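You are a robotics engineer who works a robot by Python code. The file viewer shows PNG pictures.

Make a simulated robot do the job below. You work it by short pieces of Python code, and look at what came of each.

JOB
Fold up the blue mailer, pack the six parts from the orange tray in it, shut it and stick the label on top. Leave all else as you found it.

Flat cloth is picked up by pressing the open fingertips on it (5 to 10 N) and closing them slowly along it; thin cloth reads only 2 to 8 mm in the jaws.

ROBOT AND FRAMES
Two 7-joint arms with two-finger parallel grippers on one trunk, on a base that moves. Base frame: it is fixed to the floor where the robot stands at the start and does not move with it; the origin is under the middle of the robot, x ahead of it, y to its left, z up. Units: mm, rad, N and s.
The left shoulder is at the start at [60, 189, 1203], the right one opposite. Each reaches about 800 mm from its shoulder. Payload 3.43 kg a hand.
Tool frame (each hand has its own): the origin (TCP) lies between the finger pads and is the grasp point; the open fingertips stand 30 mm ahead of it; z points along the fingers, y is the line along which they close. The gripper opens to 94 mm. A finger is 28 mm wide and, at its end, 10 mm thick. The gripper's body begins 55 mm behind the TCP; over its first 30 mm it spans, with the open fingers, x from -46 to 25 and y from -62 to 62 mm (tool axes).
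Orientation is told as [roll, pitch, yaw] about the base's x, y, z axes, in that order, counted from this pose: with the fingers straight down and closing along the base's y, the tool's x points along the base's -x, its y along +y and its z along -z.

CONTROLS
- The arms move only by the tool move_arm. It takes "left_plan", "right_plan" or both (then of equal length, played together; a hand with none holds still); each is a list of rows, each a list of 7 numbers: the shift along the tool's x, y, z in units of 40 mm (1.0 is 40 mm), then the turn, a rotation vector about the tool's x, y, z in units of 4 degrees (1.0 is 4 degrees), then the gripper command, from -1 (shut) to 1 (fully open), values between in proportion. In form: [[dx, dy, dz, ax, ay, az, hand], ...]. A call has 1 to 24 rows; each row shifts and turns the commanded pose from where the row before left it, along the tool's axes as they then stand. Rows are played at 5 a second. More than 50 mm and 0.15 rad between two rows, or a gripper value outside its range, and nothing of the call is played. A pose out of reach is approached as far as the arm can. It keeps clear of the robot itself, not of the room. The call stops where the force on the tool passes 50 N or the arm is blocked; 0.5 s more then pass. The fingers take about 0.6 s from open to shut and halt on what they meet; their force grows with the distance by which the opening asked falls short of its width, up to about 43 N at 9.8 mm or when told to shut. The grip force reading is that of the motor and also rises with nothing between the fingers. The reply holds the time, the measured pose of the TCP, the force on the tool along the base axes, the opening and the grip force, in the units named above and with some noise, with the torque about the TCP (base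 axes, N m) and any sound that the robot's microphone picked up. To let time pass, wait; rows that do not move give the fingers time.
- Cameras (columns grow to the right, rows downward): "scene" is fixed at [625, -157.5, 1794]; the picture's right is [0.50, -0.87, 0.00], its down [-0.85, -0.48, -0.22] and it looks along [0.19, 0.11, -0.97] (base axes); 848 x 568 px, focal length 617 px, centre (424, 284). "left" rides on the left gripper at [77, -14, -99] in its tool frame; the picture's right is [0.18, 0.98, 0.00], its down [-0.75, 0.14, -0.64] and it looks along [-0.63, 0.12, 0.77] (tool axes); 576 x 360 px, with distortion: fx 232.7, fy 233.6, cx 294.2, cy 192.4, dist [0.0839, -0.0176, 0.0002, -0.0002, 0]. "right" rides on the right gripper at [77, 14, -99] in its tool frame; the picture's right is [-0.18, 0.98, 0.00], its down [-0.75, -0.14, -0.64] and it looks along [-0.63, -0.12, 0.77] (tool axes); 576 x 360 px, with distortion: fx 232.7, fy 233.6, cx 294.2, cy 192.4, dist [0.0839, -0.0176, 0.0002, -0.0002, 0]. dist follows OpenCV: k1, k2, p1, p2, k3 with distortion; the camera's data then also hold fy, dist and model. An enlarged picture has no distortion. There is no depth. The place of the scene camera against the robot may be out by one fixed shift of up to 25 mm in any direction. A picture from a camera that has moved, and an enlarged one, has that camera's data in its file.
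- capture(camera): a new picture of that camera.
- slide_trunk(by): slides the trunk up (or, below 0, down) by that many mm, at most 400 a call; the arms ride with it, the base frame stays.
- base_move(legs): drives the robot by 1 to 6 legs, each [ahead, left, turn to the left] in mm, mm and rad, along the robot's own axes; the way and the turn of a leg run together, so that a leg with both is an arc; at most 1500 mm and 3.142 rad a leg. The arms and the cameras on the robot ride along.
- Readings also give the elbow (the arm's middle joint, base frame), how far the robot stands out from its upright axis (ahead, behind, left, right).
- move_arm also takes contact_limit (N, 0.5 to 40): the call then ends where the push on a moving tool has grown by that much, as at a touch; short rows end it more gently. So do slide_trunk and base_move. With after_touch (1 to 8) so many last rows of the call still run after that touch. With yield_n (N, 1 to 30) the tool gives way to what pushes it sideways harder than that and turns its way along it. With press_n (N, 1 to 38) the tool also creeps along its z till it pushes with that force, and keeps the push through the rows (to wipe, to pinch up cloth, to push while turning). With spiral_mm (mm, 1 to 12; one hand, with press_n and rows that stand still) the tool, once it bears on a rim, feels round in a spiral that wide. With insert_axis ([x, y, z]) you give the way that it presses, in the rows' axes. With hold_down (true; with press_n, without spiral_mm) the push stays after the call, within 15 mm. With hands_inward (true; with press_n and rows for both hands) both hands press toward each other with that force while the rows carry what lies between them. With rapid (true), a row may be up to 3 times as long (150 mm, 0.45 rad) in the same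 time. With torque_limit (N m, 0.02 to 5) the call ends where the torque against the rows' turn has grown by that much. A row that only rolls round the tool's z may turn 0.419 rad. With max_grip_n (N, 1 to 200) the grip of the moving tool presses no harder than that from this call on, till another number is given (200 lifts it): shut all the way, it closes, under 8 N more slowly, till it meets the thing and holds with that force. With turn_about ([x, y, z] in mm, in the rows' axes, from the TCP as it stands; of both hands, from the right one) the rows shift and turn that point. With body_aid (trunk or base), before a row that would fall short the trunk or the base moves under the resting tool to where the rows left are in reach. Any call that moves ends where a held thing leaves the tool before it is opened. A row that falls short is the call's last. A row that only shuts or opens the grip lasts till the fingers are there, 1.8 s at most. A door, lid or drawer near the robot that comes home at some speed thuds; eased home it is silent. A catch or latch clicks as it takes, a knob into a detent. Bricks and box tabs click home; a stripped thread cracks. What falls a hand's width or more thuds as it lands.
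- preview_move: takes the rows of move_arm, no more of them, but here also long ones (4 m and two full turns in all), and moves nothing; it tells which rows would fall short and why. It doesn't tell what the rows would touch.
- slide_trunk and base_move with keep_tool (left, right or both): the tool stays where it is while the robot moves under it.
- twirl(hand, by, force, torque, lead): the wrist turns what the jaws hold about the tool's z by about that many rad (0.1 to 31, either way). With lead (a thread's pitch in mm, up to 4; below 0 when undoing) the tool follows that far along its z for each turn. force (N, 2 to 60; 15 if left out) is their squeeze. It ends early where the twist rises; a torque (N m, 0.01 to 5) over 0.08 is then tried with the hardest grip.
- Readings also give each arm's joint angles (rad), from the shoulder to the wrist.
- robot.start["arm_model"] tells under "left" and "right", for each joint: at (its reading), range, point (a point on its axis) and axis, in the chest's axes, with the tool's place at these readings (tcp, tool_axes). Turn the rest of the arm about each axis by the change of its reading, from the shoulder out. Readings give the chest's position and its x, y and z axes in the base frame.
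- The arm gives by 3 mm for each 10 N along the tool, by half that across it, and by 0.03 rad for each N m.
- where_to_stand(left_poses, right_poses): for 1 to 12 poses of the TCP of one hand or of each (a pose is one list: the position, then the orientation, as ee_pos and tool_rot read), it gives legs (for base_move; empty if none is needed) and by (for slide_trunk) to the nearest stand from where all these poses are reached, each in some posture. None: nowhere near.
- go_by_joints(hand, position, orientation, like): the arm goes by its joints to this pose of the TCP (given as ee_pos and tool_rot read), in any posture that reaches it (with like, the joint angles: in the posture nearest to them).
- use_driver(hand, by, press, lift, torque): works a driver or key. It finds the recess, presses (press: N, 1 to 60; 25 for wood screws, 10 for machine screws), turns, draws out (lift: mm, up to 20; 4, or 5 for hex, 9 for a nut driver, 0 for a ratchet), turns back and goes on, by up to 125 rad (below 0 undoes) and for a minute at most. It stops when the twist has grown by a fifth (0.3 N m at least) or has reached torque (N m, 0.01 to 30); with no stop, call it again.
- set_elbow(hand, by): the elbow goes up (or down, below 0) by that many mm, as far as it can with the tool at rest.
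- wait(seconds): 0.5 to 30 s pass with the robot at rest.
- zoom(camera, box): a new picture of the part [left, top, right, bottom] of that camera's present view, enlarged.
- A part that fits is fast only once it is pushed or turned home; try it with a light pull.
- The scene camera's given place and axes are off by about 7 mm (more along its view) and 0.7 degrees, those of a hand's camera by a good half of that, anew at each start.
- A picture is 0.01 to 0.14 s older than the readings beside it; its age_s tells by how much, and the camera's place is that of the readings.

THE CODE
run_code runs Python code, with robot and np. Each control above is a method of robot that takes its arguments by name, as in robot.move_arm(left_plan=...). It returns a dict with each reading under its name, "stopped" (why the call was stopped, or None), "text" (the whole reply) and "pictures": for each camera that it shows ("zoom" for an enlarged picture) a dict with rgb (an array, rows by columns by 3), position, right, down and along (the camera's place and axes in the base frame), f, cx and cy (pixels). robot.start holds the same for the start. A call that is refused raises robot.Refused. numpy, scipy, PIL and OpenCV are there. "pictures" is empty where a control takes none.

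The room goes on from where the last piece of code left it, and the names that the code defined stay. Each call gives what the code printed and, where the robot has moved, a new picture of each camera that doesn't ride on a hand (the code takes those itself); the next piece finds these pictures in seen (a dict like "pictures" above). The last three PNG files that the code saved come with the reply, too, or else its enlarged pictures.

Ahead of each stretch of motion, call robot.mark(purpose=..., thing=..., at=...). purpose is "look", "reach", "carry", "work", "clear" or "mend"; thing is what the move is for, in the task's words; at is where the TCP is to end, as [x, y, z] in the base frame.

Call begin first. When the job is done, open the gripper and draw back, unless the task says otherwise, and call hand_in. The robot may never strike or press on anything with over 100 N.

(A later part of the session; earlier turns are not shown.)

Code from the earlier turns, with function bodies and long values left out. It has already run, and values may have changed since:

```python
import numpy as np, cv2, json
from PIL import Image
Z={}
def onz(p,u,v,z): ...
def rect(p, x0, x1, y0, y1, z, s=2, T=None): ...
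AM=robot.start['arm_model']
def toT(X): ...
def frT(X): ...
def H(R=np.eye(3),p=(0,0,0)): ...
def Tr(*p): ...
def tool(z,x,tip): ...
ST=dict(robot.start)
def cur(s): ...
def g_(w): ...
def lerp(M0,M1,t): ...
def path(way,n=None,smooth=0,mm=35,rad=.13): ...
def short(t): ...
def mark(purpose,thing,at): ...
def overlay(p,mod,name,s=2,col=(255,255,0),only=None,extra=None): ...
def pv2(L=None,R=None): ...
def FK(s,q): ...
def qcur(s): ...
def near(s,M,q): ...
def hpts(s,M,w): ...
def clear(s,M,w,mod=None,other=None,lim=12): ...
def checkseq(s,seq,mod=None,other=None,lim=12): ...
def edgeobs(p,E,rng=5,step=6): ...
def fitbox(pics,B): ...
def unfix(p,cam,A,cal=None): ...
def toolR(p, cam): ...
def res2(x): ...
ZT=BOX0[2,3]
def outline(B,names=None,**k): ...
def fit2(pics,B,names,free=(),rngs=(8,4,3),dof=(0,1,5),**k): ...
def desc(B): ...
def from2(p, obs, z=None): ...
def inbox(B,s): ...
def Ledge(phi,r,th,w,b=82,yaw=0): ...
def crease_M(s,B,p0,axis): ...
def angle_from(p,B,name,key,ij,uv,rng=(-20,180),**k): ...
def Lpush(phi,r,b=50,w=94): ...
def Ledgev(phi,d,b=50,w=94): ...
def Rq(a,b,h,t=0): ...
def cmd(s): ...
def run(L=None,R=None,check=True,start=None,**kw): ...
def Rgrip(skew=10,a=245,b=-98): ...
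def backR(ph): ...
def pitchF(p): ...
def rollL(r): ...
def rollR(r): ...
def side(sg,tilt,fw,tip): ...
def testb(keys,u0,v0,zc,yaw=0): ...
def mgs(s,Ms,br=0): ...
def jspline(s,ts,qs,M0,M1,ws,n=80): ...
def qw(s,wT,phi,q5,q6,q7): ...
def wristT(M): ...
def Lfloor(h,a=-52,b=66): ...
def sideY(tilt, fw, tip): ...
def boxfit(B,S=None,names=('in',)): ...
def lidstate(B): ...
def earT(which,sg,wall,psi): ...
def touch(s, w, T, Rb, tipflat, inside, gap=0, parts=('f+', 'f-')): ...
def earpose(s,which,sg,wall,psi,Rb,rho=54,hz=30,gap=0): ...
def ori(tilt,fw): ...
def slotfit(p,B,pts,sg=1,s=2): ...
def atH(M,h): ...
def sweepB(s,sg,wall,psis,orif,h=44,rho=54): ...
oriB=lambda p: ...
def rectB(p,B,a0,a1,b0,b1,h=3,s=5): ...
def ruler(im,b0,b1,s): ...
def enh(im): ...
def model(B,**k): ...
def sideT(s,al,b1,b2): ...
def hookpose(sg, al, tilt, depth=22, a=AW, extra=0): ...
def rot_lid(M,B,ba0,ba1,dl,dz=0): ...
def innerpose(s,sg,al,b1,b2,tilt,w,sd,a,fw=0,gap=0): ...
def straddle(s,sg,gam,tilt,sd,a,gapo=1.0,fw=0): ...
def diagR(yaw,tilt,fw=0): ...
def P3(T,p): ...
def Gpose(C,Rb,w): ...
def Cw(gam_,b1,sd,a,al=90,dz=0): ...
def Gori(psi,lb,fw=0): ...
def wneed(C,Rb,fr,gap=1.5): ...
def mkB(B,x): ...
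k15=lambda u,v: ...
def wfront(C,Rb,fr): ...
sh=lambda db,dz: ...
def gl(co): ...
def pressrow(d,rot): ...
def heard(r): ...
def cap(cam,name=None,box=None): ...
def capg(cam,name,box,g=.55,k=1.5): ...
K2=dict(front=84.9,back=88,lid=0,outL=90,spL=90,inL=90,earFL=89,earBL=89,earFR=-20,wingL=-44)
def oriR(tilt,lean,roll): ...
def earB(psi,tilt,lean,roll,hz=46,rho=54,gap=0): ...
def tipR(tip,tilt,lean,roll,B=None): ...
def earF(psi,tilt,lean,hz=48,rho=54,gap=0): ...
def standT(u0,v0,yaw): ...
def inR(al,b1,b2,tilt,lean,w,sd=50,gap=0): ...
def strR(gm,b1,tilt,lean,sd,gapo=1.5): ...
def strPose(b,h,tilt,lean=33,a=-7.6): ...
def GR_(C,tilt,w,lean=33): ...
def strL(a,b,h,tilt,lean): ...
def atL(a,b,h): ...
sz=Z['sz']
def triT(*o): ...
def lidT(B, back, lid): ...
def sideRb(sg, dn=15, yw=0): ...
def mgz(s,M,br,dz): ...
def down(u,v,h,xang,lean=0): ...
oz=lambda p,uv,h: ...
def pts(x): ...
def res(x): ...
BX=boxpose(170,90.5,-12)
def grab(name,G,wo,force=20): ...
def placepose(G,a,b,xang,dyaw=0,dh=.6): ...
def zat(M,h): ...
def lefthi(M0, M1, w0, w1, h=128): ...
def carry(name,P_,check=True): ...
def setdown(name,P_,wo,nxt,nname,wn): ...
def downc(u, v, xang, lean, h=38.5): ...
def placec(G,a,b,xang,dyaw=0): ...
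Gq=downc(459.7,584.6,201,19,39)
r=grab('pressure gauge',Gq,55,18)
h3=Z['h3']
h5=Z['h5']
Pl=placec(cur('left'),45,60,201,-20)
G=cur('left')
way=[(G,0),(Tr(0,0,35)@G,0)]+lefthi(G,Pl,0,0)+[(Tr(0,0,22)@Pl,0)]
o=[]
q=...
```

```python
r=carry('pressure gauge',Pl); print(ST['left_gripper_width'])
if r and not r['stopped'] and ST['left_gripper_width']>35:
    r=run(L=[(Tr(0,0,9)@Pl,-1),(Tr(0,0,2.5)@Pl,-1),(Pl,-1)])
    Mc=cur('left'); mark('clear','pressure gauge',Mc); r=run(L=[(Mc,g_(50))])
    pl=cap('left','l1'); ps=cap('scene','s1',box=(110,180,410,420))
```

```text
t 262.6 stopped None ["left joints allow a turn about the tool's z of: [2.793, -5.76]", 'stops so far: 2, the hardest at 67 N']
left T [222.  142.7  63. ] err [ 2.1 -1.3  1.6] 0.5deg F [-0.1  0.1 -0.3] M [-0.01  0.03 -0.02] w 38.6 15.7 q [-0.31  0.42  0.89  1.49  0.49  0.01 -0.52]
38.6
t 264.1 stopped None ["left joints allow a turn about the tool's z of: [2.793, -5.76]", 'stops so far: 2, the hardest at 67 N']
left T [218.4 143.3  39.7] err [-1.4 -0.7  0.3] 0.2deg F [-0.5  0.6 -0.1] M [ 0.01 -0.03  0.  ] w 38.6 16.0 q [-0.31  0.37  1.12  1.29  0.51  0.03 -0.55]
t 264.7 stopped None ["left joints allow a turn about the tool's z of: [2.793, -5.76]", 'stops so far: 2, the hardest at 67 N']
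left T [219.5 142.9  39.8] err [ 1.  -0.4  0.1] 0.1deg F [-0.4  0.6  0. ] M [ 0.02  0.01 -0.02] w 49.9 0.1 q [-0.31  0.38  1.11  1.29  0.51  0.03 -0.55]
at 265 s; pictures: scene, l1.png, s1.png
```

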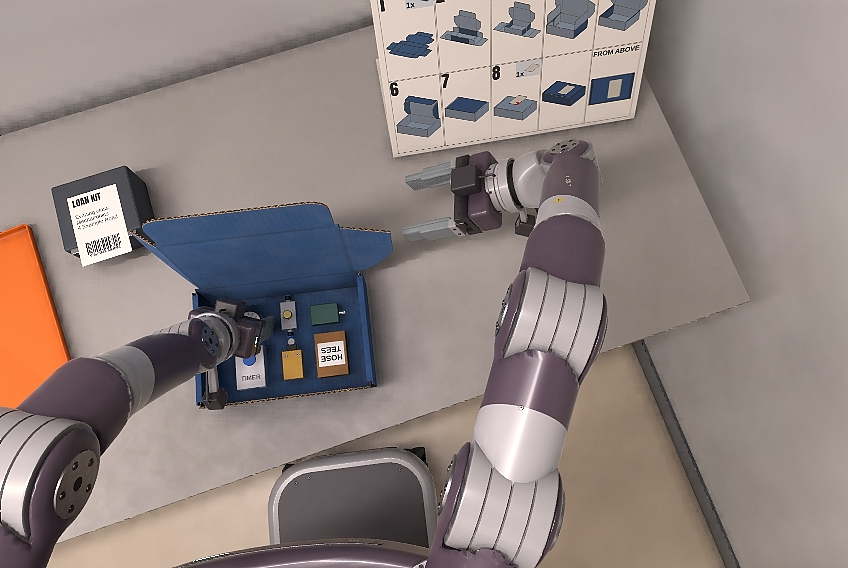

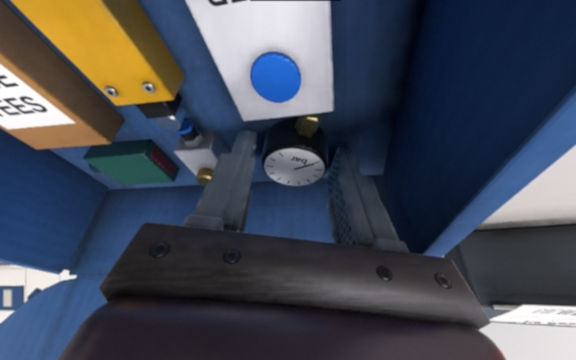

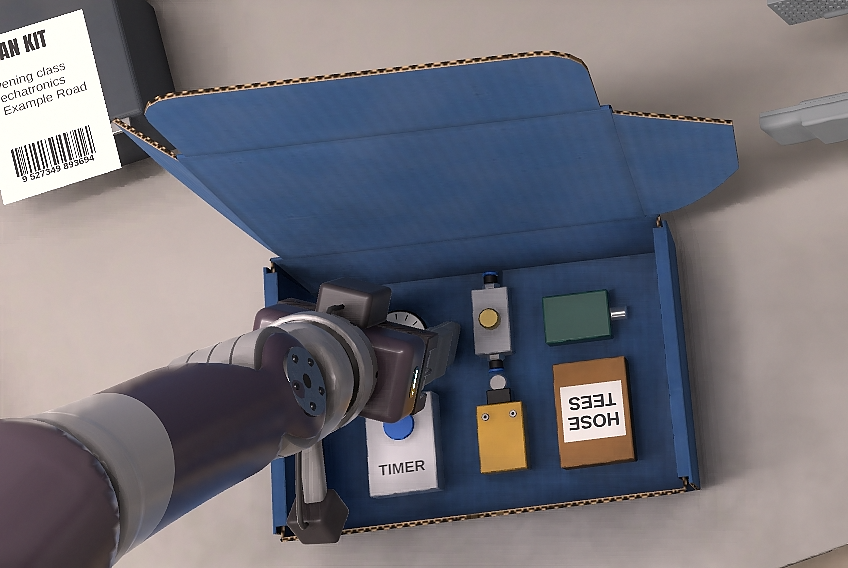

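```python
p=cap('scene','sc')
p=cap('scene','s1',(110,180,410,420))
overlay(p,model(BX,**K2),'ov',s=1.5)
pr=cap('right','hr')
```

```text
at 265 s; pictures: s1.png, ov.png, hr.png
```

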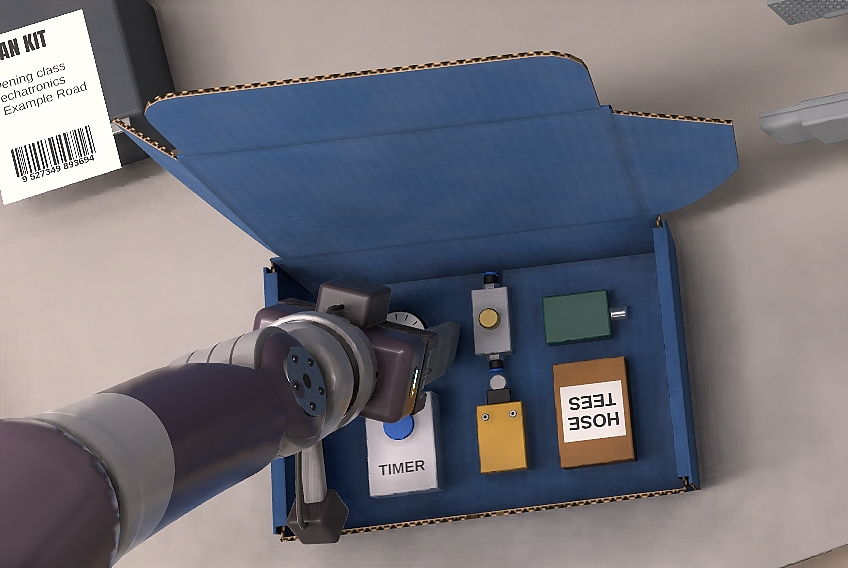

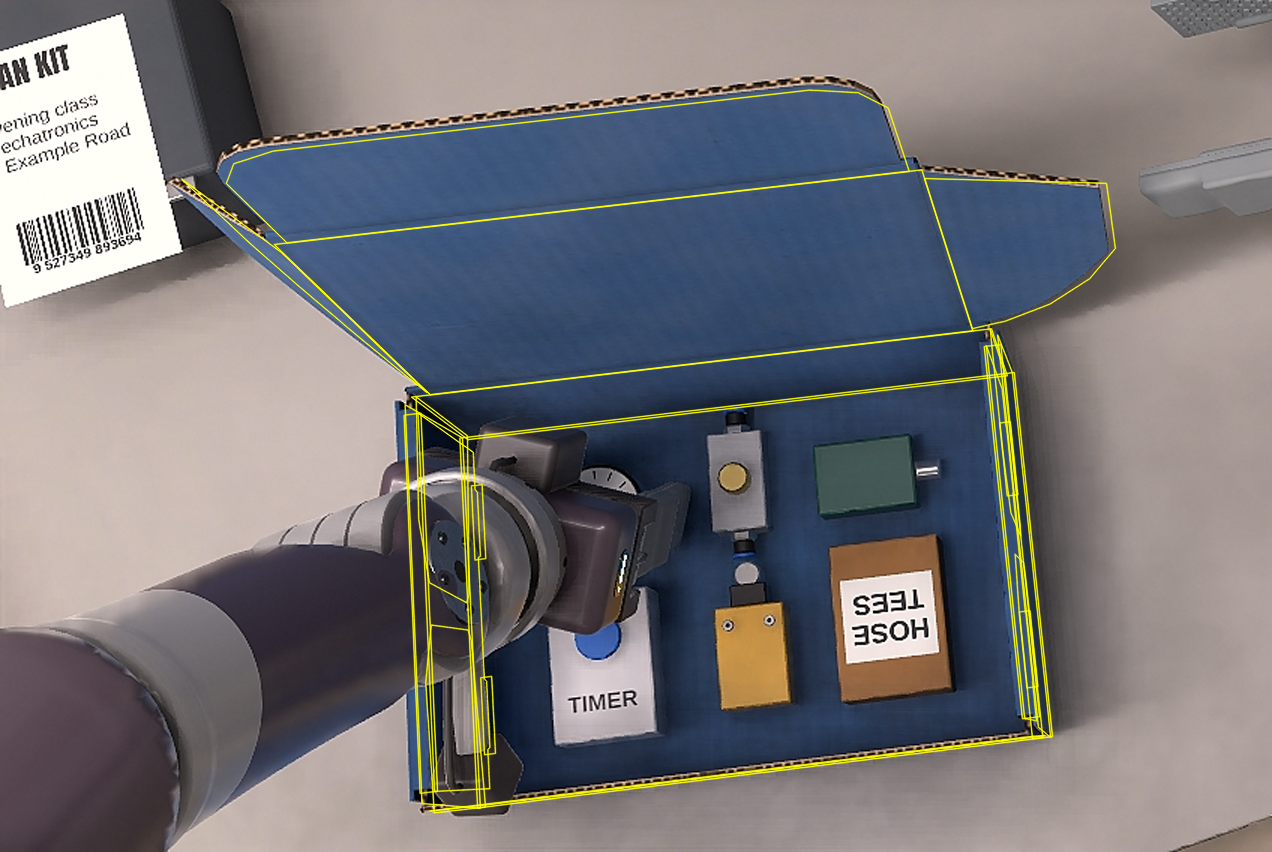

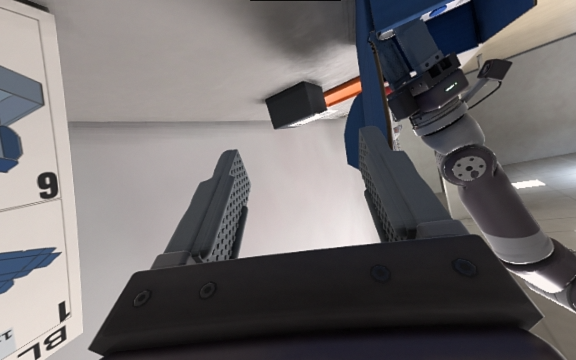

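```python
print(list(Z.keys()))
p=cap('scene','sc')
p=cap('scene','card',(330,0,848,346))
```

```text
['c1', 'c2', 'c3', 'b1', 'b2', 'b3', 'l1', 't1', 't2', 'lz', 'rz', 'g1', 'c4', 'f1', 'f2', 'rf1', 'rf2', 'lf1', 'lf2', 'L1', 'R1', 'L1z', 'L2', 'R2', 'R3', 'R3f', 'L4', 'S4', 'S5', 'L5', 'L6', 'L7', 'S7', 'L7b', 'S7b', 'R7', 'S8', 'L8', 'L9', 'R9', 'L10', 'S10', 'L10z', 'L11', 'S12', 'R12', 'R12z', 'R13', 'S13', 'S14', 'L14', 'S15', 'L15', 'S16', 'L16', 'S', 'L17', 'L18', 'S18', 'R18', 'L19', 'L20', 'S20', 'L21', 'S21', 'S21r', 'L22', 'L23', 'L24', 'Sw', 'L25', 'S25', 'L26', 'S26', 'L27', 'S27', 'L28', 'S28', 'L29', 'S29', 'L29z', 'L29y', 'S29z', 'S30', 'S31', 'L31', 's0', 'l0', 'r0', 'l2', 's1', 'l3', 'l4', 's2', 'l5', 'sa', 'sb', 'sc', 'r1', 'r2', 'sz', 'ltray0', 'lt', 'st', 'lstart', 'h1', 'za', 'zb', 'sbx', 'h2', 'g2', 'h3', 'g3', 'h4', 'g4', 'h5', 'g5', 'h6', 'g6', 'hr']
at 265 s; pictures: sc.png, card.png
```

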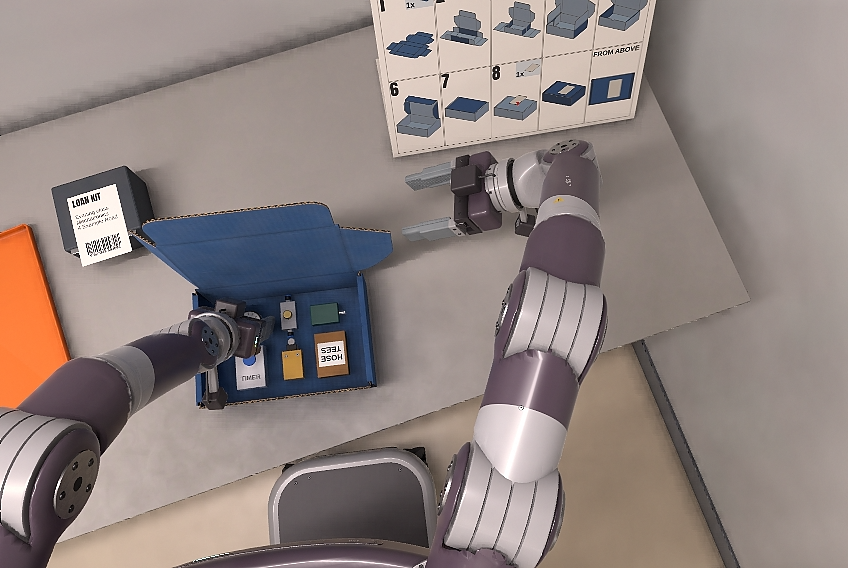

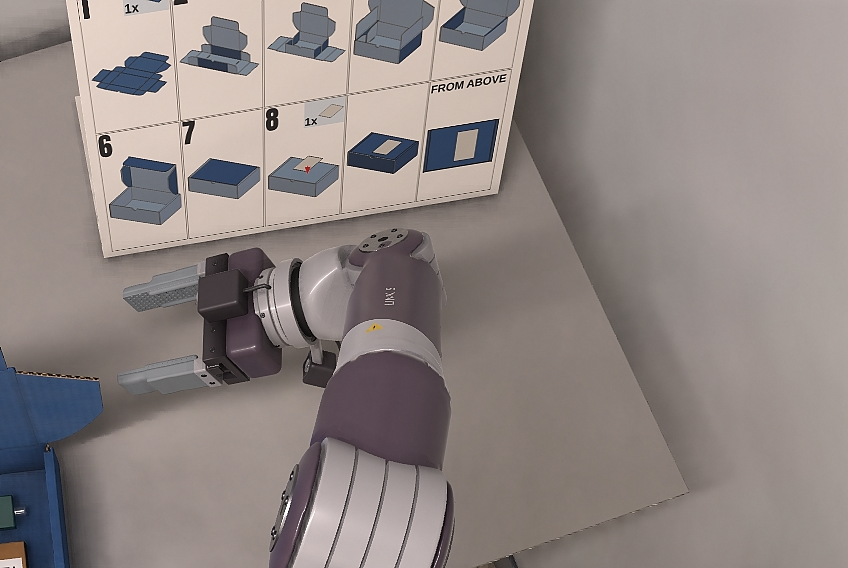

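```python
pr=cap('right','hrz',(300,0,480,180))
overlay(pr,model(BX,**K2),'ov',s=1.5,only=['lid','wingR','back','tuck'])
p=capg('scene','s2',(300,190,410,300),g=.8,k=1.2)
overlay(p,model(BX,**K2),'ov2',s=1.5,only=['lid','wingR','back','tuck'])
LT=lidT(BX,86.5,-4)
print(desc(LT)); print(np.linalg.inv(LT)@cur('right'))
print(np.linalg.inv(LT)@cur('left'))
```

```text
(array([255. ,  72.4,  73.2]), array([ -0. , -82.5, -12. ]))
[[  -0.878    0.004   -0.478   98.112]
 [  -0.471    0.164    0.866 -229.389]
 [   0.082    0.986   -0.142  -51.841]
 [   0.       0.       0.       1.   ]]
[[ -0.439   0.046  -0.897 -39.556]
 [  0.33    0.937  -0.113  61.504]
 [  0.836  -0.345  -0.427  44.611]
 [  0.      0.      0.      1.   ]]
at 265 s; pictures: ov.png, s2.png, ov2.png
```

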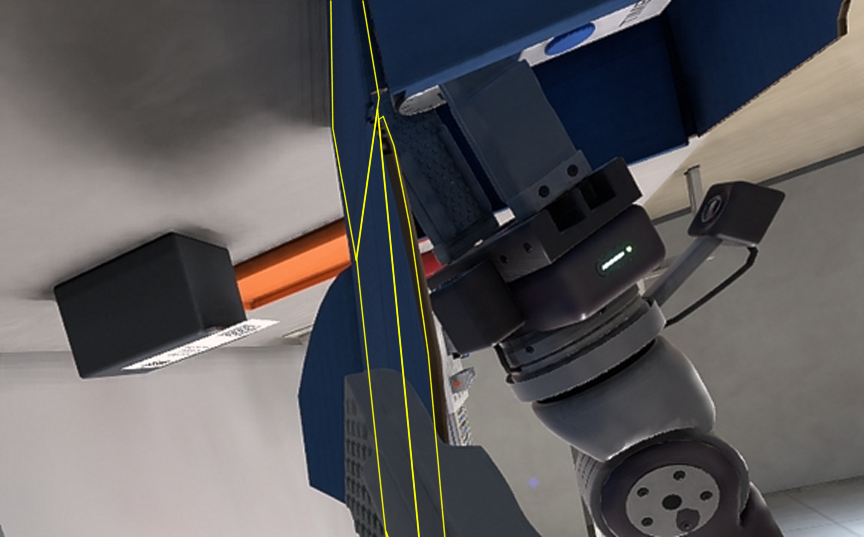

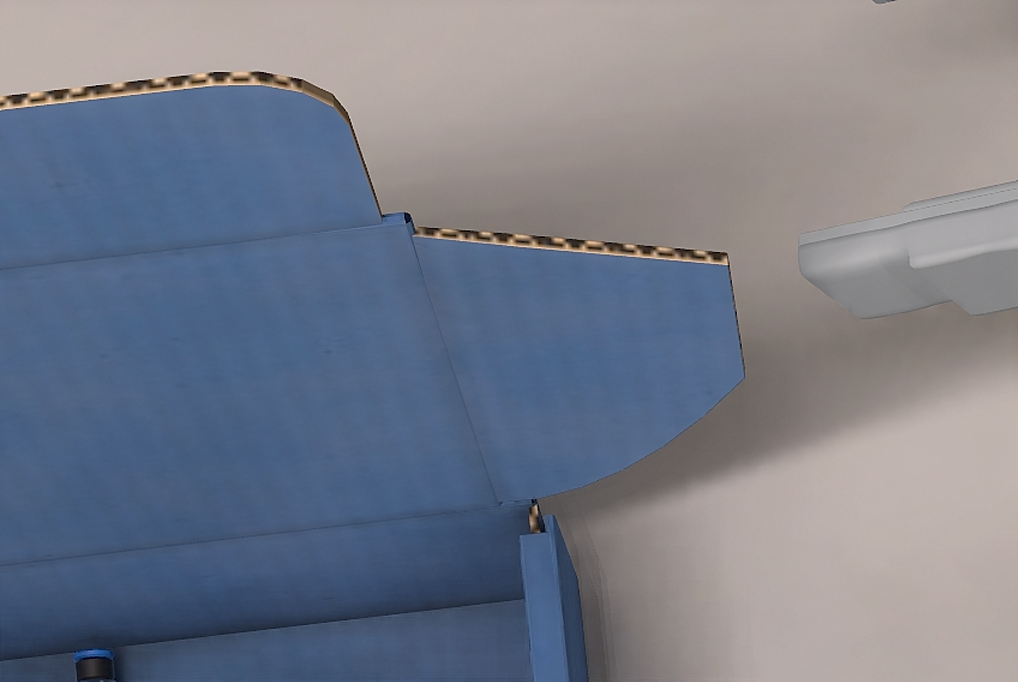

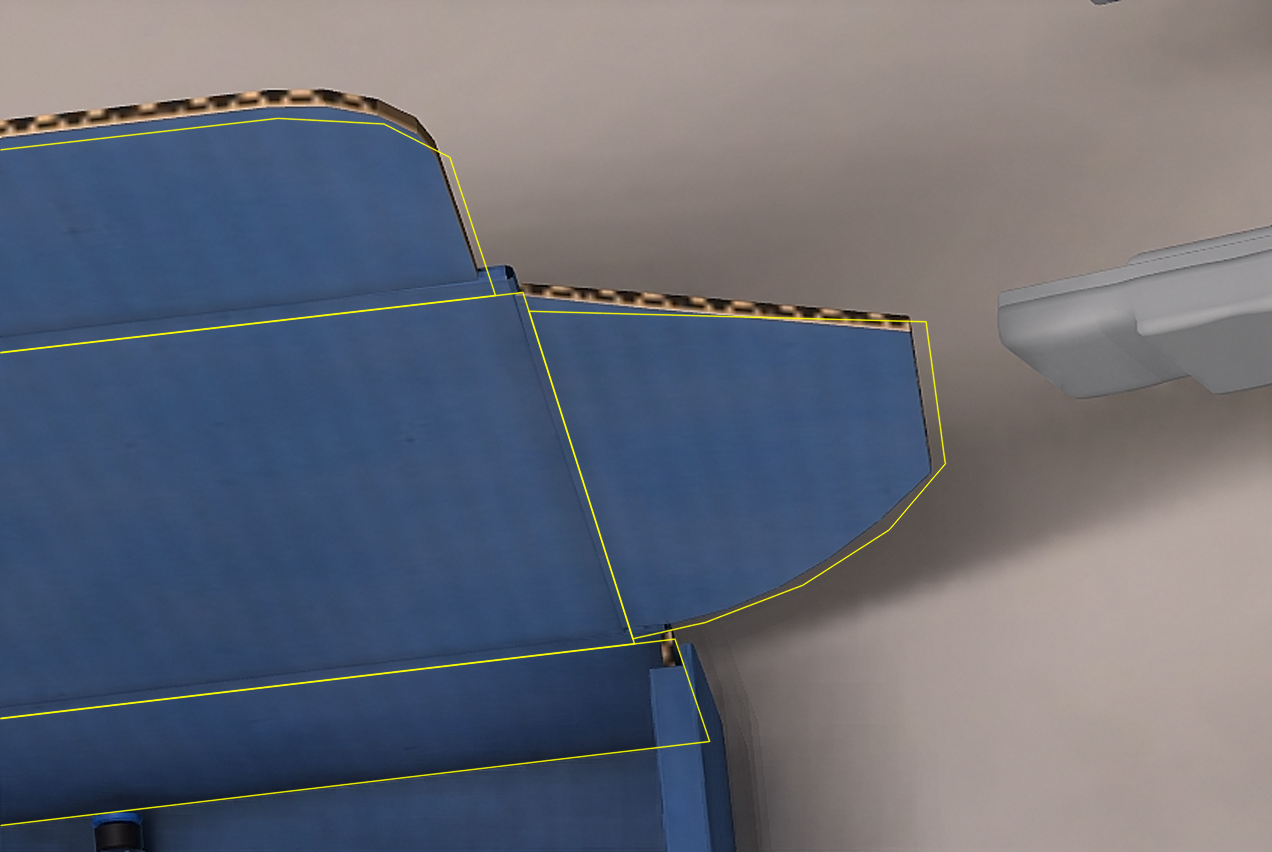

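```python
print([ (j['range']) for j in AM['left']['joints']] if 'joints' in AM['left'] else AM['left'].keys())
def LTth(th,B=None): return lidT(BX if B is None else B,86.5,180-th-86.5-180+180-0) if False else lidT(BX if B is None else B,86.5,180-86.5-th)
print(desc(LTth(97.5)),desc(LT))
def tipS(sg,dn,yw,r,o,n): Rb=sideRb(sg,dn,yw); return H(Rb,np.array([r,sg*o,n],float)-30*Rb[:,2])
for dn in (20,28,36,44):
    print(dn,'start',mgs('left',[LT@tipS(1,dn,0,100,o,n) for o,n in((180,-62),(146,-58),(162,-25),(150,10),(115,20),(62,1))],-1),
      'lower',mgs('left',[LTth(th)@tipS(1,dn,0,100,62,1.5) for th in (97,80,60,45,30,20,15)],-1))
```

```text
dict_keys(['at', 'range', 'point', 'axis', 'slides', 'tcp', 'tool_axes'])
(array([255. ,  72.4,  73.2]), array([ -0. , -82.5, -12. ])) (array([255. ,  72.4,  73.2]), array([ -0. , -82.5, -12. ]))
20 start [0.27, 0.36, 0.39, 0.46, 0.53, 0.58] lower [0.59, 0.68, 0.71, 0.68, 0.61, 0.55, 0.52]
28 start [0.34, 0.44, 0.48, 0.55, 0.63, 0.68] lower [0.68, 0.82, 0.85, 0.78, 0.67, 0.58, 0.54]
36 start [0.43, 0.52, 0.55, 0.59, 0.64, 0.71] lower [0.72, 0.91, 0.77, 0.74, 0.7, 0.58, 0.52]
44 start [0.45, 0.48, 0.48, 0.5, 0.55, 0.6] lower [0.61, 0.86, 0.69, 0.63, 0.67, 0.54, 0.47]
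at 265 s; pictures: none, as the robot has not moved
```

```python
print(AM['left']['range'])
DN=30
def fingS(sg,r,o,nf,w,dn=DN):  # pose in lid frame; front finger's pad at nf, opening w
    return tipS(sg,dn,0,r,o,nf-w/2)
L0=cur('left')
Lend=LT@fingS(1,100,176,-62,10)
iB=np.linalg.inv(BX)
print('L0',(iB@L0).round(2)); print('Lend',(iB@Lend).round(2))
def posed(Rm,p): return H(Rm,P3(BX,p))
Rl=lambda t: lerp(L0,Lend,t)[:3,:3]
way=[(L0,50),(L0@Tr(0,0,-45),50),(posed(Rl(.12),(12,75,125)),44),(posed(Rl(.45),(20,160,160)),30),(posed(Rl(.8),(85,222,185)),15),(Lend,10)]
sq=path(way,smooth=30,mm=40,rad=.135); print(len(sq))
print(pv2(L=sq[:24]))
q=qcur('left')
for M,g in sq:
    q=near('left',M,q); print((iB@M)[:3,3].round(0),np.round(q,2))
mod=model(BX,**K2)
checkseq('left',sq,mod,lim=14)
```

```text
[[-2.25147, 2.25147], [-0.31416, 2.70526], [-0.45379, 1.65806], [0.03491, 2.56563], [-2.86234, 2.86234], [-2.00713, 0.95993], [-3.00197, 3.00197]]
L0 [[-0.89  0.35  0.31 37.49]
 [ 0.33  0.94 -0.11 61.5 ]
 [-0.33  0.   -0.95 39.77]
 [ 0.    0.    0.    1.  ]]
Lend [[ -0.11   0.99  -0.07 168.32]
 [  0.5    0.    -0.87 201.98]
 [ -0.86  -0.13  -0.5  178.44]
 [  0.     0.     0.     1.  ]]
12
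left hand would fall short: row 9, 10, 11, 12 (row 9: joint 6 at its end (1 is at the shoulder); short by 20.0 mm and 0.105 rad; another posture of the arm reaches the last pose; with body_aid the robot looks for a place from which the rows are in reach)
[26. 66. 75.] [-0.3   0.25  1.08  1.42  0.45  0.06 -0.52]
[ 16.  73. 109.] [-0.25 -0.03  1.32  1.34  0.64  0.19 -0.8 ]
[ 14.  89. 130.] [-0.14 -0.23  1.5   1.25  0.8   0.34 -1.13]
[ 16. 113. 140.] [-0.   -0.29  1.58  1.19  0.91  0.5  -1.41]
[ 18. 136. 150.] [ 0.13 -0.3   1.63  1.09  0.93  0.67 -1.6 ]
[ 23. 159. 160.] [ 0.24 -0.21  1.59  1.02  0.93  0.83 -1.76]
[ 38. 177. 167.] [ 0.31  0.01  1.37  1.04  0.95  0.95 -1.92]
[ 55. 193. 173.] [ 0.36  0.65  0.29  1.71  1.06  0.95 -2.26]
[ 72. 209. 180.] [ 0.4   0.86  0.04  1.68 -2.16 -1.1   0.87]
[ 96. 218. 183.] [ 0.41  0.94  0.1   1.41 -2.22 -1.27  0.9 ]
[132. 211. 181.] [ 0.37  1.12  0.04  1.14 -2.23 -1.43  0.96]
[168. 202. 178.] [ 0.33  1.35  0.06  0.64 -2.22 -1.65  1.1 ]
left 0 {'f+/spL': 11.3, 'f+/inL': 11.9}
left 11 {'f-/wingL': 10.8}
at 265 s; pictures: scene
```

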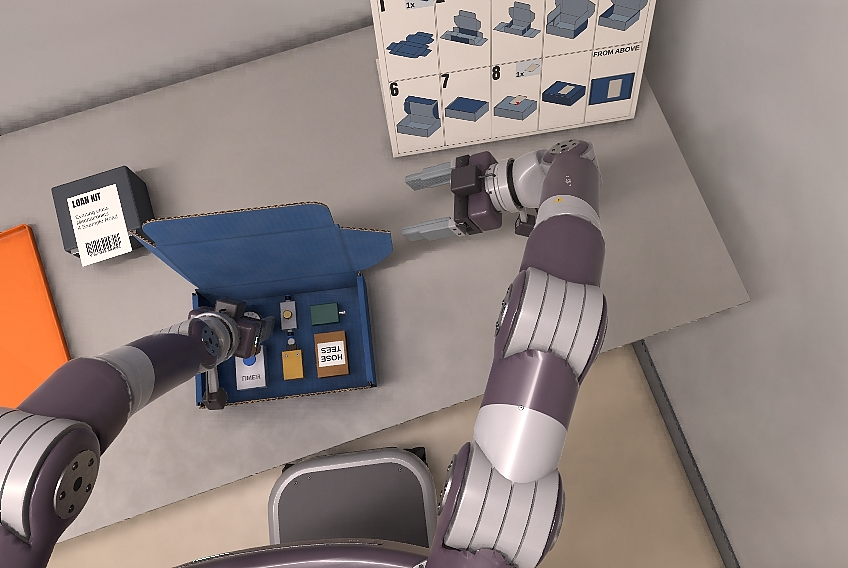

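```python
q0=qcur('left')
for j5,j6 in((.5,0),(.5,-.4),(-.3,-.4),(-1,-.4),(-1.6,-.4),(-2.2,-.4)):
    q=q0.copy(); q[4]=j5;q[5]=j6;q[6]=q0[6]+q0[4]-j5
    M=iB@FK('left',q); print(j5,j6,'z',M[:3,2].round(2),'x',M[:3,0].round(2),M[:3,3].round(0))
```

```text
0.5 0 z [ 0.34 -0.11 -0.94] x [-0.88  0.33 -0.35] [42. 62. 42.]
0.5 -0.4 z [ 0.67 -0.02 -0.74] x [-0.7   0.31 -0.64] [110.  81.  82.]
-0.3 -0.4 z [ 0.61 -0.31 -0.73] x [-0.69  0.25 -0.68] [97. 20. 84.]
-1 -0.4 z [ 0.4  -0.47 -0.79] x [-0.79  0.26 -0.56] [ 55. -12.  72.]
-1.6 -0.4 z [ 0.18 -0.47 -0.87] x [-0.87  0.33 -0.36] [ 10. -11.  56.]
-2.2 -0.4 z [ 0.01 -0.33 -0.94] x [-0.92  0.38 -0.14] [-25.  16.  40.]
at 265 s; pictures: none, as the robot has not moved
```

```python
def ozx(z,x,p): 
    return BX@H(tool(z,x,(0,0,0))[:3,:3],p)
def mkway(k1,k2):
    return [(L0,50),(ozx((.34+k1,-.12,-.94),(-.88,.33,-.35),(30,65,82)),50),(ozx((.5+k2,-.22,-.8),(-.7,.33,-.6),(28,92,132)),44),
      (ozx((.5+k2*.7,-.5,-.62),(-.5,.35,-.8),(40,160,165)),30),(ozx((.28,-.8,-.53),(-.25,.45,-.85),(100,214,183)),15),(Lend,10)]
for k1,k2 in((0,0),(.05,.15),(.1,.3),(.15,.45),(.2,.6)):
    sq=path(mkway(k1,k2),smooth=40,mm=40,rad=.135); print(k1,k2,len(sq),short(pv2(L=sq)))
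    q=qcur('left'); o=[]
    for M,g in sq:
        q=near('left',M,q); o.append(tuple(np.round(q[4:6],2)))
    print([(float(a),float(b)) for a,b in o])
```

```text
0 0 12 left hand would fall short: row 8, 9, 10, 11, 12 (row 8: joint 6 at its end (1 is at the shoulder); short by 10.0 mm and 0.052 rad
[(0.6, 0.04), (0.69, 0.12), (1.82, 0.21), (1.72, 0.41), (1.6, 0.61), (1.45, 0.78), (1.32, 0.93), (-1.82, -1.01), (-1.96, -1.14), (-2.07, -1.27), (-2.16, -1.42), (-2.22, -1.65)]
0.05 0.15 13 left hand would fall short: row 9, 10, 11, 12, 13 (row 9: joint 6 at its end (1 is at the shoulder); short by 16.0 mm and 0.105 rad
[(0.1, 0.02), (-0.13, -0.15), (-0.27, -0.31), (-0.6, -0.48), (-0.94, -0.64), (-1.24, -0.75), (-1.48, -0.84), (-1.69, -0.94), (-1.86, -1.06), (-2.0, -1.18), (-2.1, -1.31), (-2.17, -1.47), (-2.21, -1.67)]
0.1 0.3 13 every row is in reach
[(0.38, -0.04), (0.1, -0.17), (-0.03, -0.33), (-0.37, -0.5), (-0.8, -0.65), (-1.16, -0.77), (-1.43, -0.85), (-1.66, -0.94), (-1.85, -1.05), (-1.99, -1.18), (-2.1, -1.32), (-2.17, -1.48), (-2.21, -1.68)]
0.15 0.45 14 every row is in reach
[(0.54, -0.05), (0.37, -0.13), (0.16, -0.28), (-0.01, -0.48), (-0.45, -0.63), (-0.87, -0.75), (-1.19, -0.83), (-1.44, -0.89), (-1.66, -0.97), (-1.85, -1.07), (-2.0, -1.19), (-2.1, -1.33), (-2.17, -1.48), (-2.21, -1.68)]
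0.2 0.6 15 every row is in reach
[(0.42, -0.07), (0.33, -0.2), (0.23, -0.35), (0.16, -0.5), (-0.07, -0.63), (-0.55, -0.74), (-0.94, -0.82), (-1.24, -0.86), (-1.49, -0.91), (-1.7, -0.99), (-1.87, -1.09), (-2.01, -1.21), (-2.1, -1.33), (-2.17, -1.48), (-2.21, -1.68)]
at 265 s; pictures: scene
```

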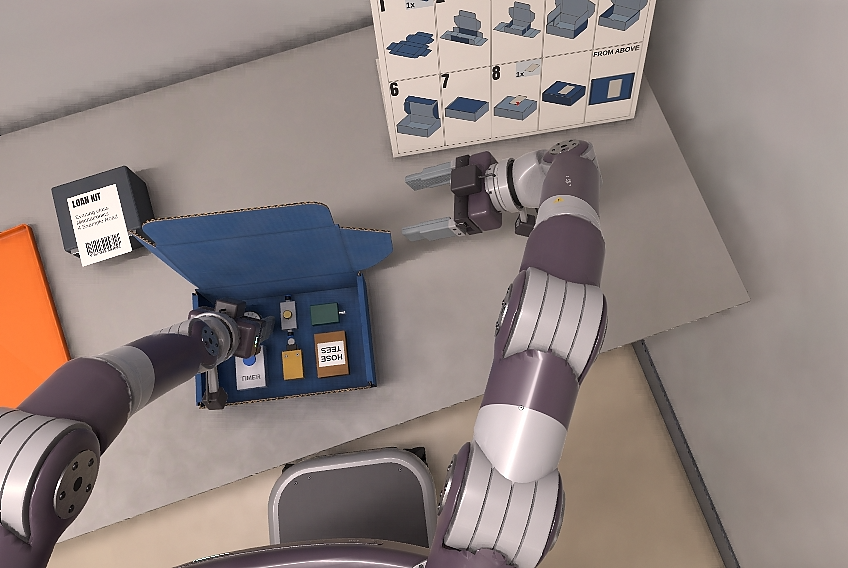

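```python
sqL=path(mkway(.15,.45),smooth=40,mm=40,rad=.135)
R0_=cur('right')
Rhold=LT@tipS(-1,28,0,128,88,0)
wayR=[(R0_,70),(LT@tipS(-1,28,4,128,196,-18),60),(LT@tipS(-1,28,0,146,135,-2),40),(Rhold,26)]
sqR=path(wayR,n=len(sqL)-3,smooth=40)+[(Rhold,g_(10)),(Rhold,-1),(Rhold,-1)]
checkseq('left',sqL,mod,lim=14); checkseq('right',sqR,mod,lim=9)
print(pv2(L=sqL,R=sqR))
for M,g in sqR: print((np.linalg.inv(LT)@M@[0,0,30,1])[:3].round(0),round((g+1)*47), wristT(M).round(0))
for M,g in sqL: print((iB@M@[0,0,30,1])[:3].round(0),round((g+1)*47), wristT(M).round(0), toT(hpts('left',M,30)['cam']).min(0).round(0))
```

```text
left 0 {'f+/spL': 11.8, 'f+/inL': 12.5}
left 1 {'f+/spL': 12.6, 'f+/inL': 13.3}
left 2 {'f+/spL': 11.2, 'f+/inL': 11.1}
left 12 {'f-/wingL': 11.2}
left 13 {'f-/wingL': 10.8}
right 1 {'f+/wingR': 8.8}
right 2 {'f+/wingR': 6.8}
right 11 {'f+/lid': 4.1, 'f+/tuck': 4.9, 'f+/wingR': 4.1, 'f-/lid': 5.9, 'f-/tuck': 6.5, 'f-/wingR': 5.9}
right 12 {'f+/lid': 0.9, 'f+/tuck': 2.8, 'f+/wingR': 0.9, 'f-/lid': 0.9, 'f-/tuck': 2.8, 'f-/wingR': 0.9}
right 13 {'f+/lid': 0.9, 'f+/tuck': 2.8, 'f+/wingR': 0.9, 'f-/lid': 0.9, 'f-/tuck': 2.8, 'f-/wingR': 0.9}
every row is in reach
[  95. -201.  -46.] 67 [ 214. -334.  276.]
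[ 107. -199.  -36.] 65 [ 210. -332.  288.]
[ 118. -195.  -27.] 62 [ 207. -328.  299.]
[ 127. -186.  -18.] 58 [ 207. -319.  308.]
[ 134. -174.  -13.] 53 [ 209. -307.  315.]
[ 138. -160.   -9.] 48 [ 212. -294.  319.]
[ 141. -145.   -5.] 43 [ 215. -280.  322.]
[ 141. -131.   -3.] 39 [ 218. -265.  322.]
[ 138. -116.   -1.] 34 [ 220. -251.  319.]
[ 133. -102.   -1.] 30 [ 222. -237.  315.]
[128. -88.   0.] 26 [ 224. -223.  309.]
[128. -88.   0.] 10 [ 224. -223.  309.]
[128. -88.   0.] 0 [ 224. -223.  309.]
[128. -88.   0.] 0 [ 224. -223.  309.]
[45. 61. 44.] 50 [134. 189. 255.] [ 70. 168. 103.]
[46. 68. 69.] 49 [111. 203. 264.] [ 62. 177. 107.]
[48. 76. 88.] 47 [ 93. 220. 265.] [ 60. 189. 106.]
[ 51.  87. 108.] 44 [ 80. 243. 264.] [ 62. 204. 105.]
[ 55. 112. 127.] 38 [ 90. 291. 269.] [ 78. 240. 112.]
[ 61. 137. 143.] 32 [112. 340. 275.] [ 99. 279. 121.]
[ 69. 153. 151.] 28 [142. 375. 280.] [125. 307. 127.]
[ 79. 162. 155.] 25 [177. 399. 284.] [154. 327. 132.]
[ 89. 171. 159.] 21 [213. 419. 287.] [184. 346. 135.]
[ 99. 180. 163.] 18 [250. 436. 289.] [216. 363. 138.]
[110. 187. 166.] 15 [290. 447. 291.] [251. 375. 140.]
[127. 185. 166.] 13 [334. 445. 288.] [291. 376. 138.]
[147. 180. 165.] 12 [381. 436. 284.] [328. 369. 135.]
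[166. 176. 164.] 10 [427. 424. 280.] [366. 357. 131.]
at 265 s; pictures: scene
```

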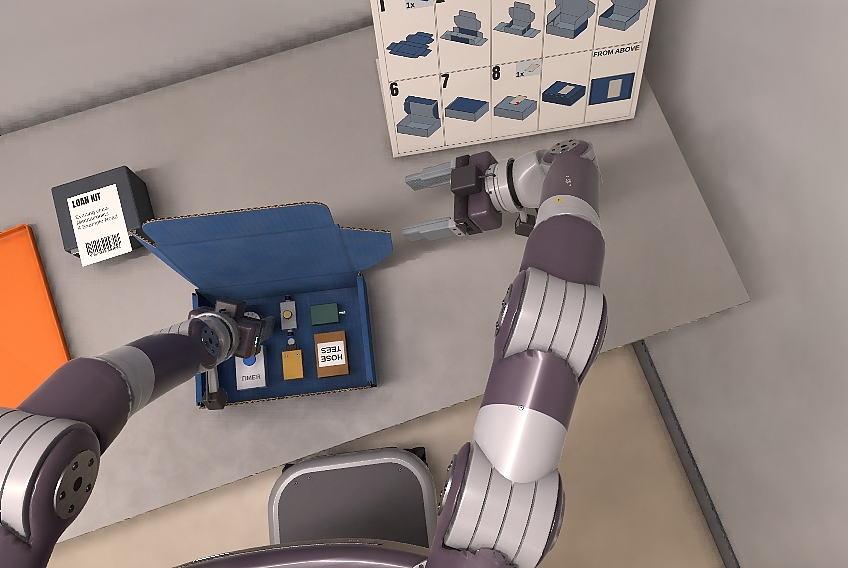

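```python
wayL=mkway(.15,.45)
wayL[1]=(Tr(*(BX[:3,:3]@[0,-4,0]))@wayL[1][0],50); wayL[2]=(Tr(*(BX[:3,:3]@[0,-10,4]))@wayL[2][0],44)
sqL=path(wayL,n=15,smooth=40)
wayR=[(R0_,70),(LT@tipS(-1,28,4,122,202,-12),62),(LT@tipS(-1,28,0,146,135,-1),42),(Rhold,26)]
sqR=path(wayR,n=len(sqL)-3,smooth=40)+[(Rhold,g_(10)),(Rhold,-1),(Rhold,-1)]
checkseq('left',sqL,mod,lim=12); checkseq('right',sqR[:-3],mod,lim=10)
t=pv2(L=sqL,R=sqR); print(t)
if 'every row' in t:
    mark('reach','lid of the blue mailer',Lend)
    r=run(L=sqL,R=sqR,check=False,max_grip_n=200); heard(r)
    p=cap('scene','s1',(110,180,410,420)); overlay(p,model(BX,**K2),'ov',s=1.5)
    pl=cap('left','hl'); overlay(pl,model(BX,**K2),'ov2',s=2,only=['lid','wingL','back','tuck'])
```

```text
left 13 {'f-/wingL': 10.9}
left 14 {'f-/wingL': 10.8}
every row is in reach
t 269.0 stopped None ["left joints allow a turn about the tool's z of: [4.189, -1.92]", "right joints allow a turn about the tool's z of: [2.094, -3.84]", 'stops so far: 2, the hardest at 67 N']
left T [375.1 256.9 176.9] err [-1.6  3.8 -1.6] 0.2deg F [ 1.1 -0.5  0.8] M [-0.03  0.    0.03] w 9.9 0.1 q [ 0.34  1.27  0.24  0.54 -2.22 -1.66  1.1 ]
right T [247.1 -42.9 212.3] err [-2.2  0.5 -1.8] 0.6deg F [-0.2  1.3  0.5] M [ 0.4  -0.21 -0.08] w 6.6 42.6 q [ 0.23  0.77  0.46  1.16 -2.11 -1.4   0.87]
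at 269 s; pictures: scene, ov.png, hl.png, ov2.png
```

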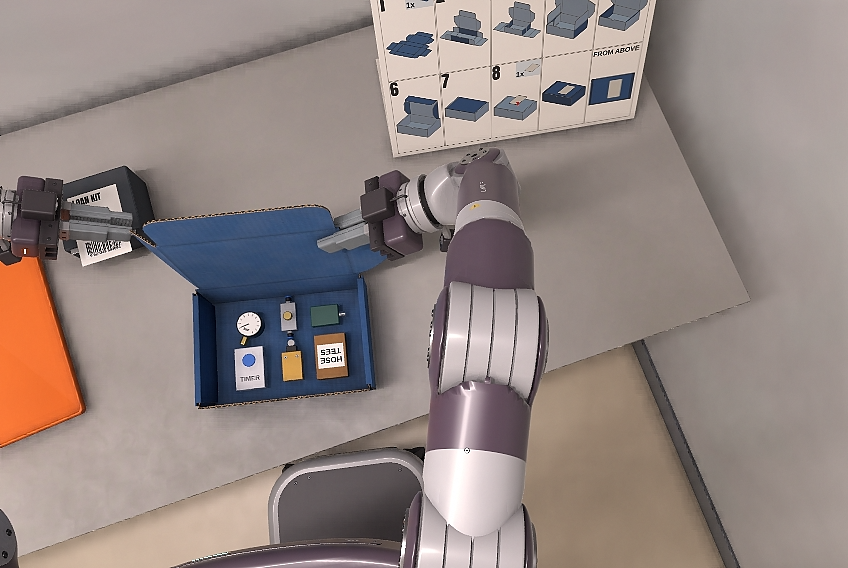

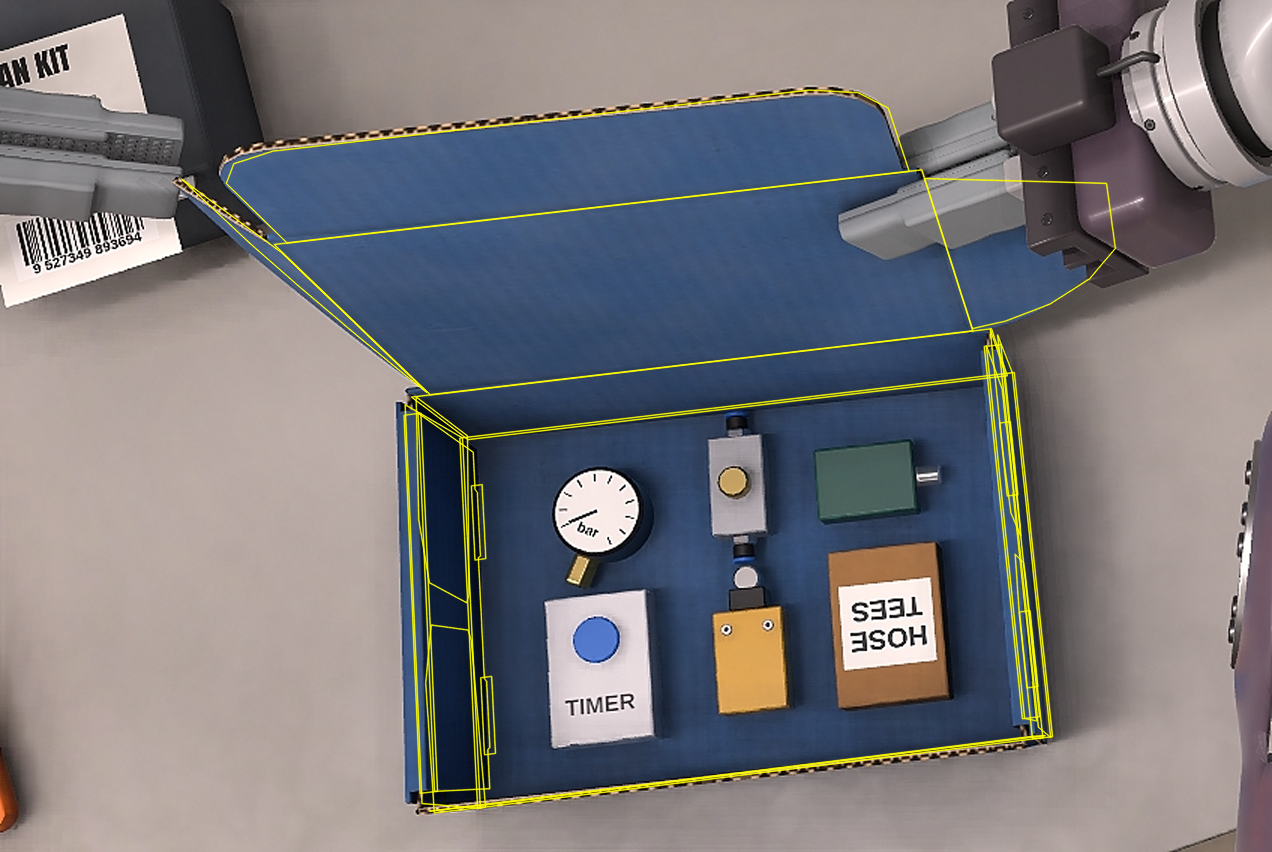

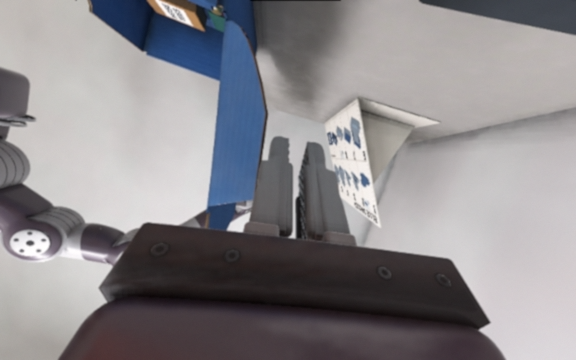

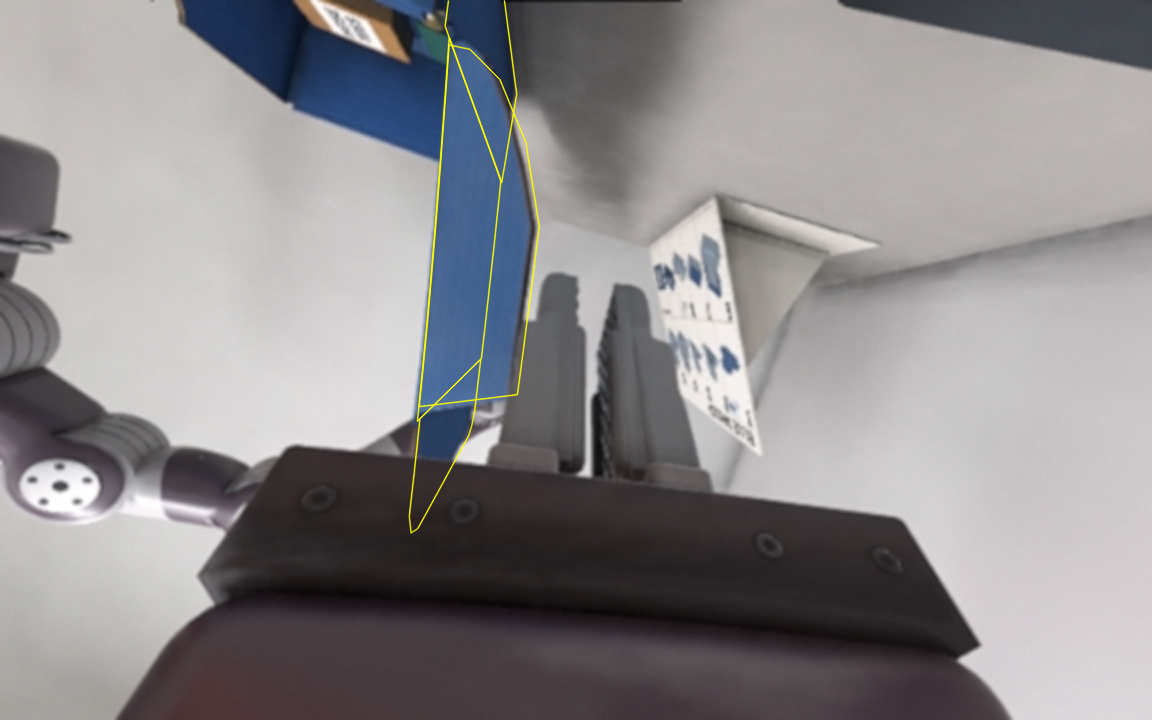

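```python
pr=capg('right','hrz',(190,70,390,250),g=.8,k=1.3)
pl=capg('left','hlz',(180,0,380,240),g=.8,k=1.3)
overlay(pl,model(BX,**K2),'ov2',s=1.5,only=['lid','wingL','back','tuck'])
print((np.linalg.inv(LT)@cur('right')).round(3)); print((np.linalg.inv(LT)@cur('left')).round(3))
```

```text
[[  -0.881   -0.005   -0.473  140.04 ]
 [  -0.473    0.009    0.881 -114.491]
 [  -0.       1.      -0.01     2.021]
 [   0.       0.       0.       1.   ]]
[[ -0.867   0.002  -0.499 113.143]
 [  0.499   0.003  -0.867 205.411]
 [ -0.     -1.     -0.004 -64.888]
 [  0.      0.      0.      1.   ]]
at 269 s; pictures: hrz.png, hlz.png, ov2.png
```

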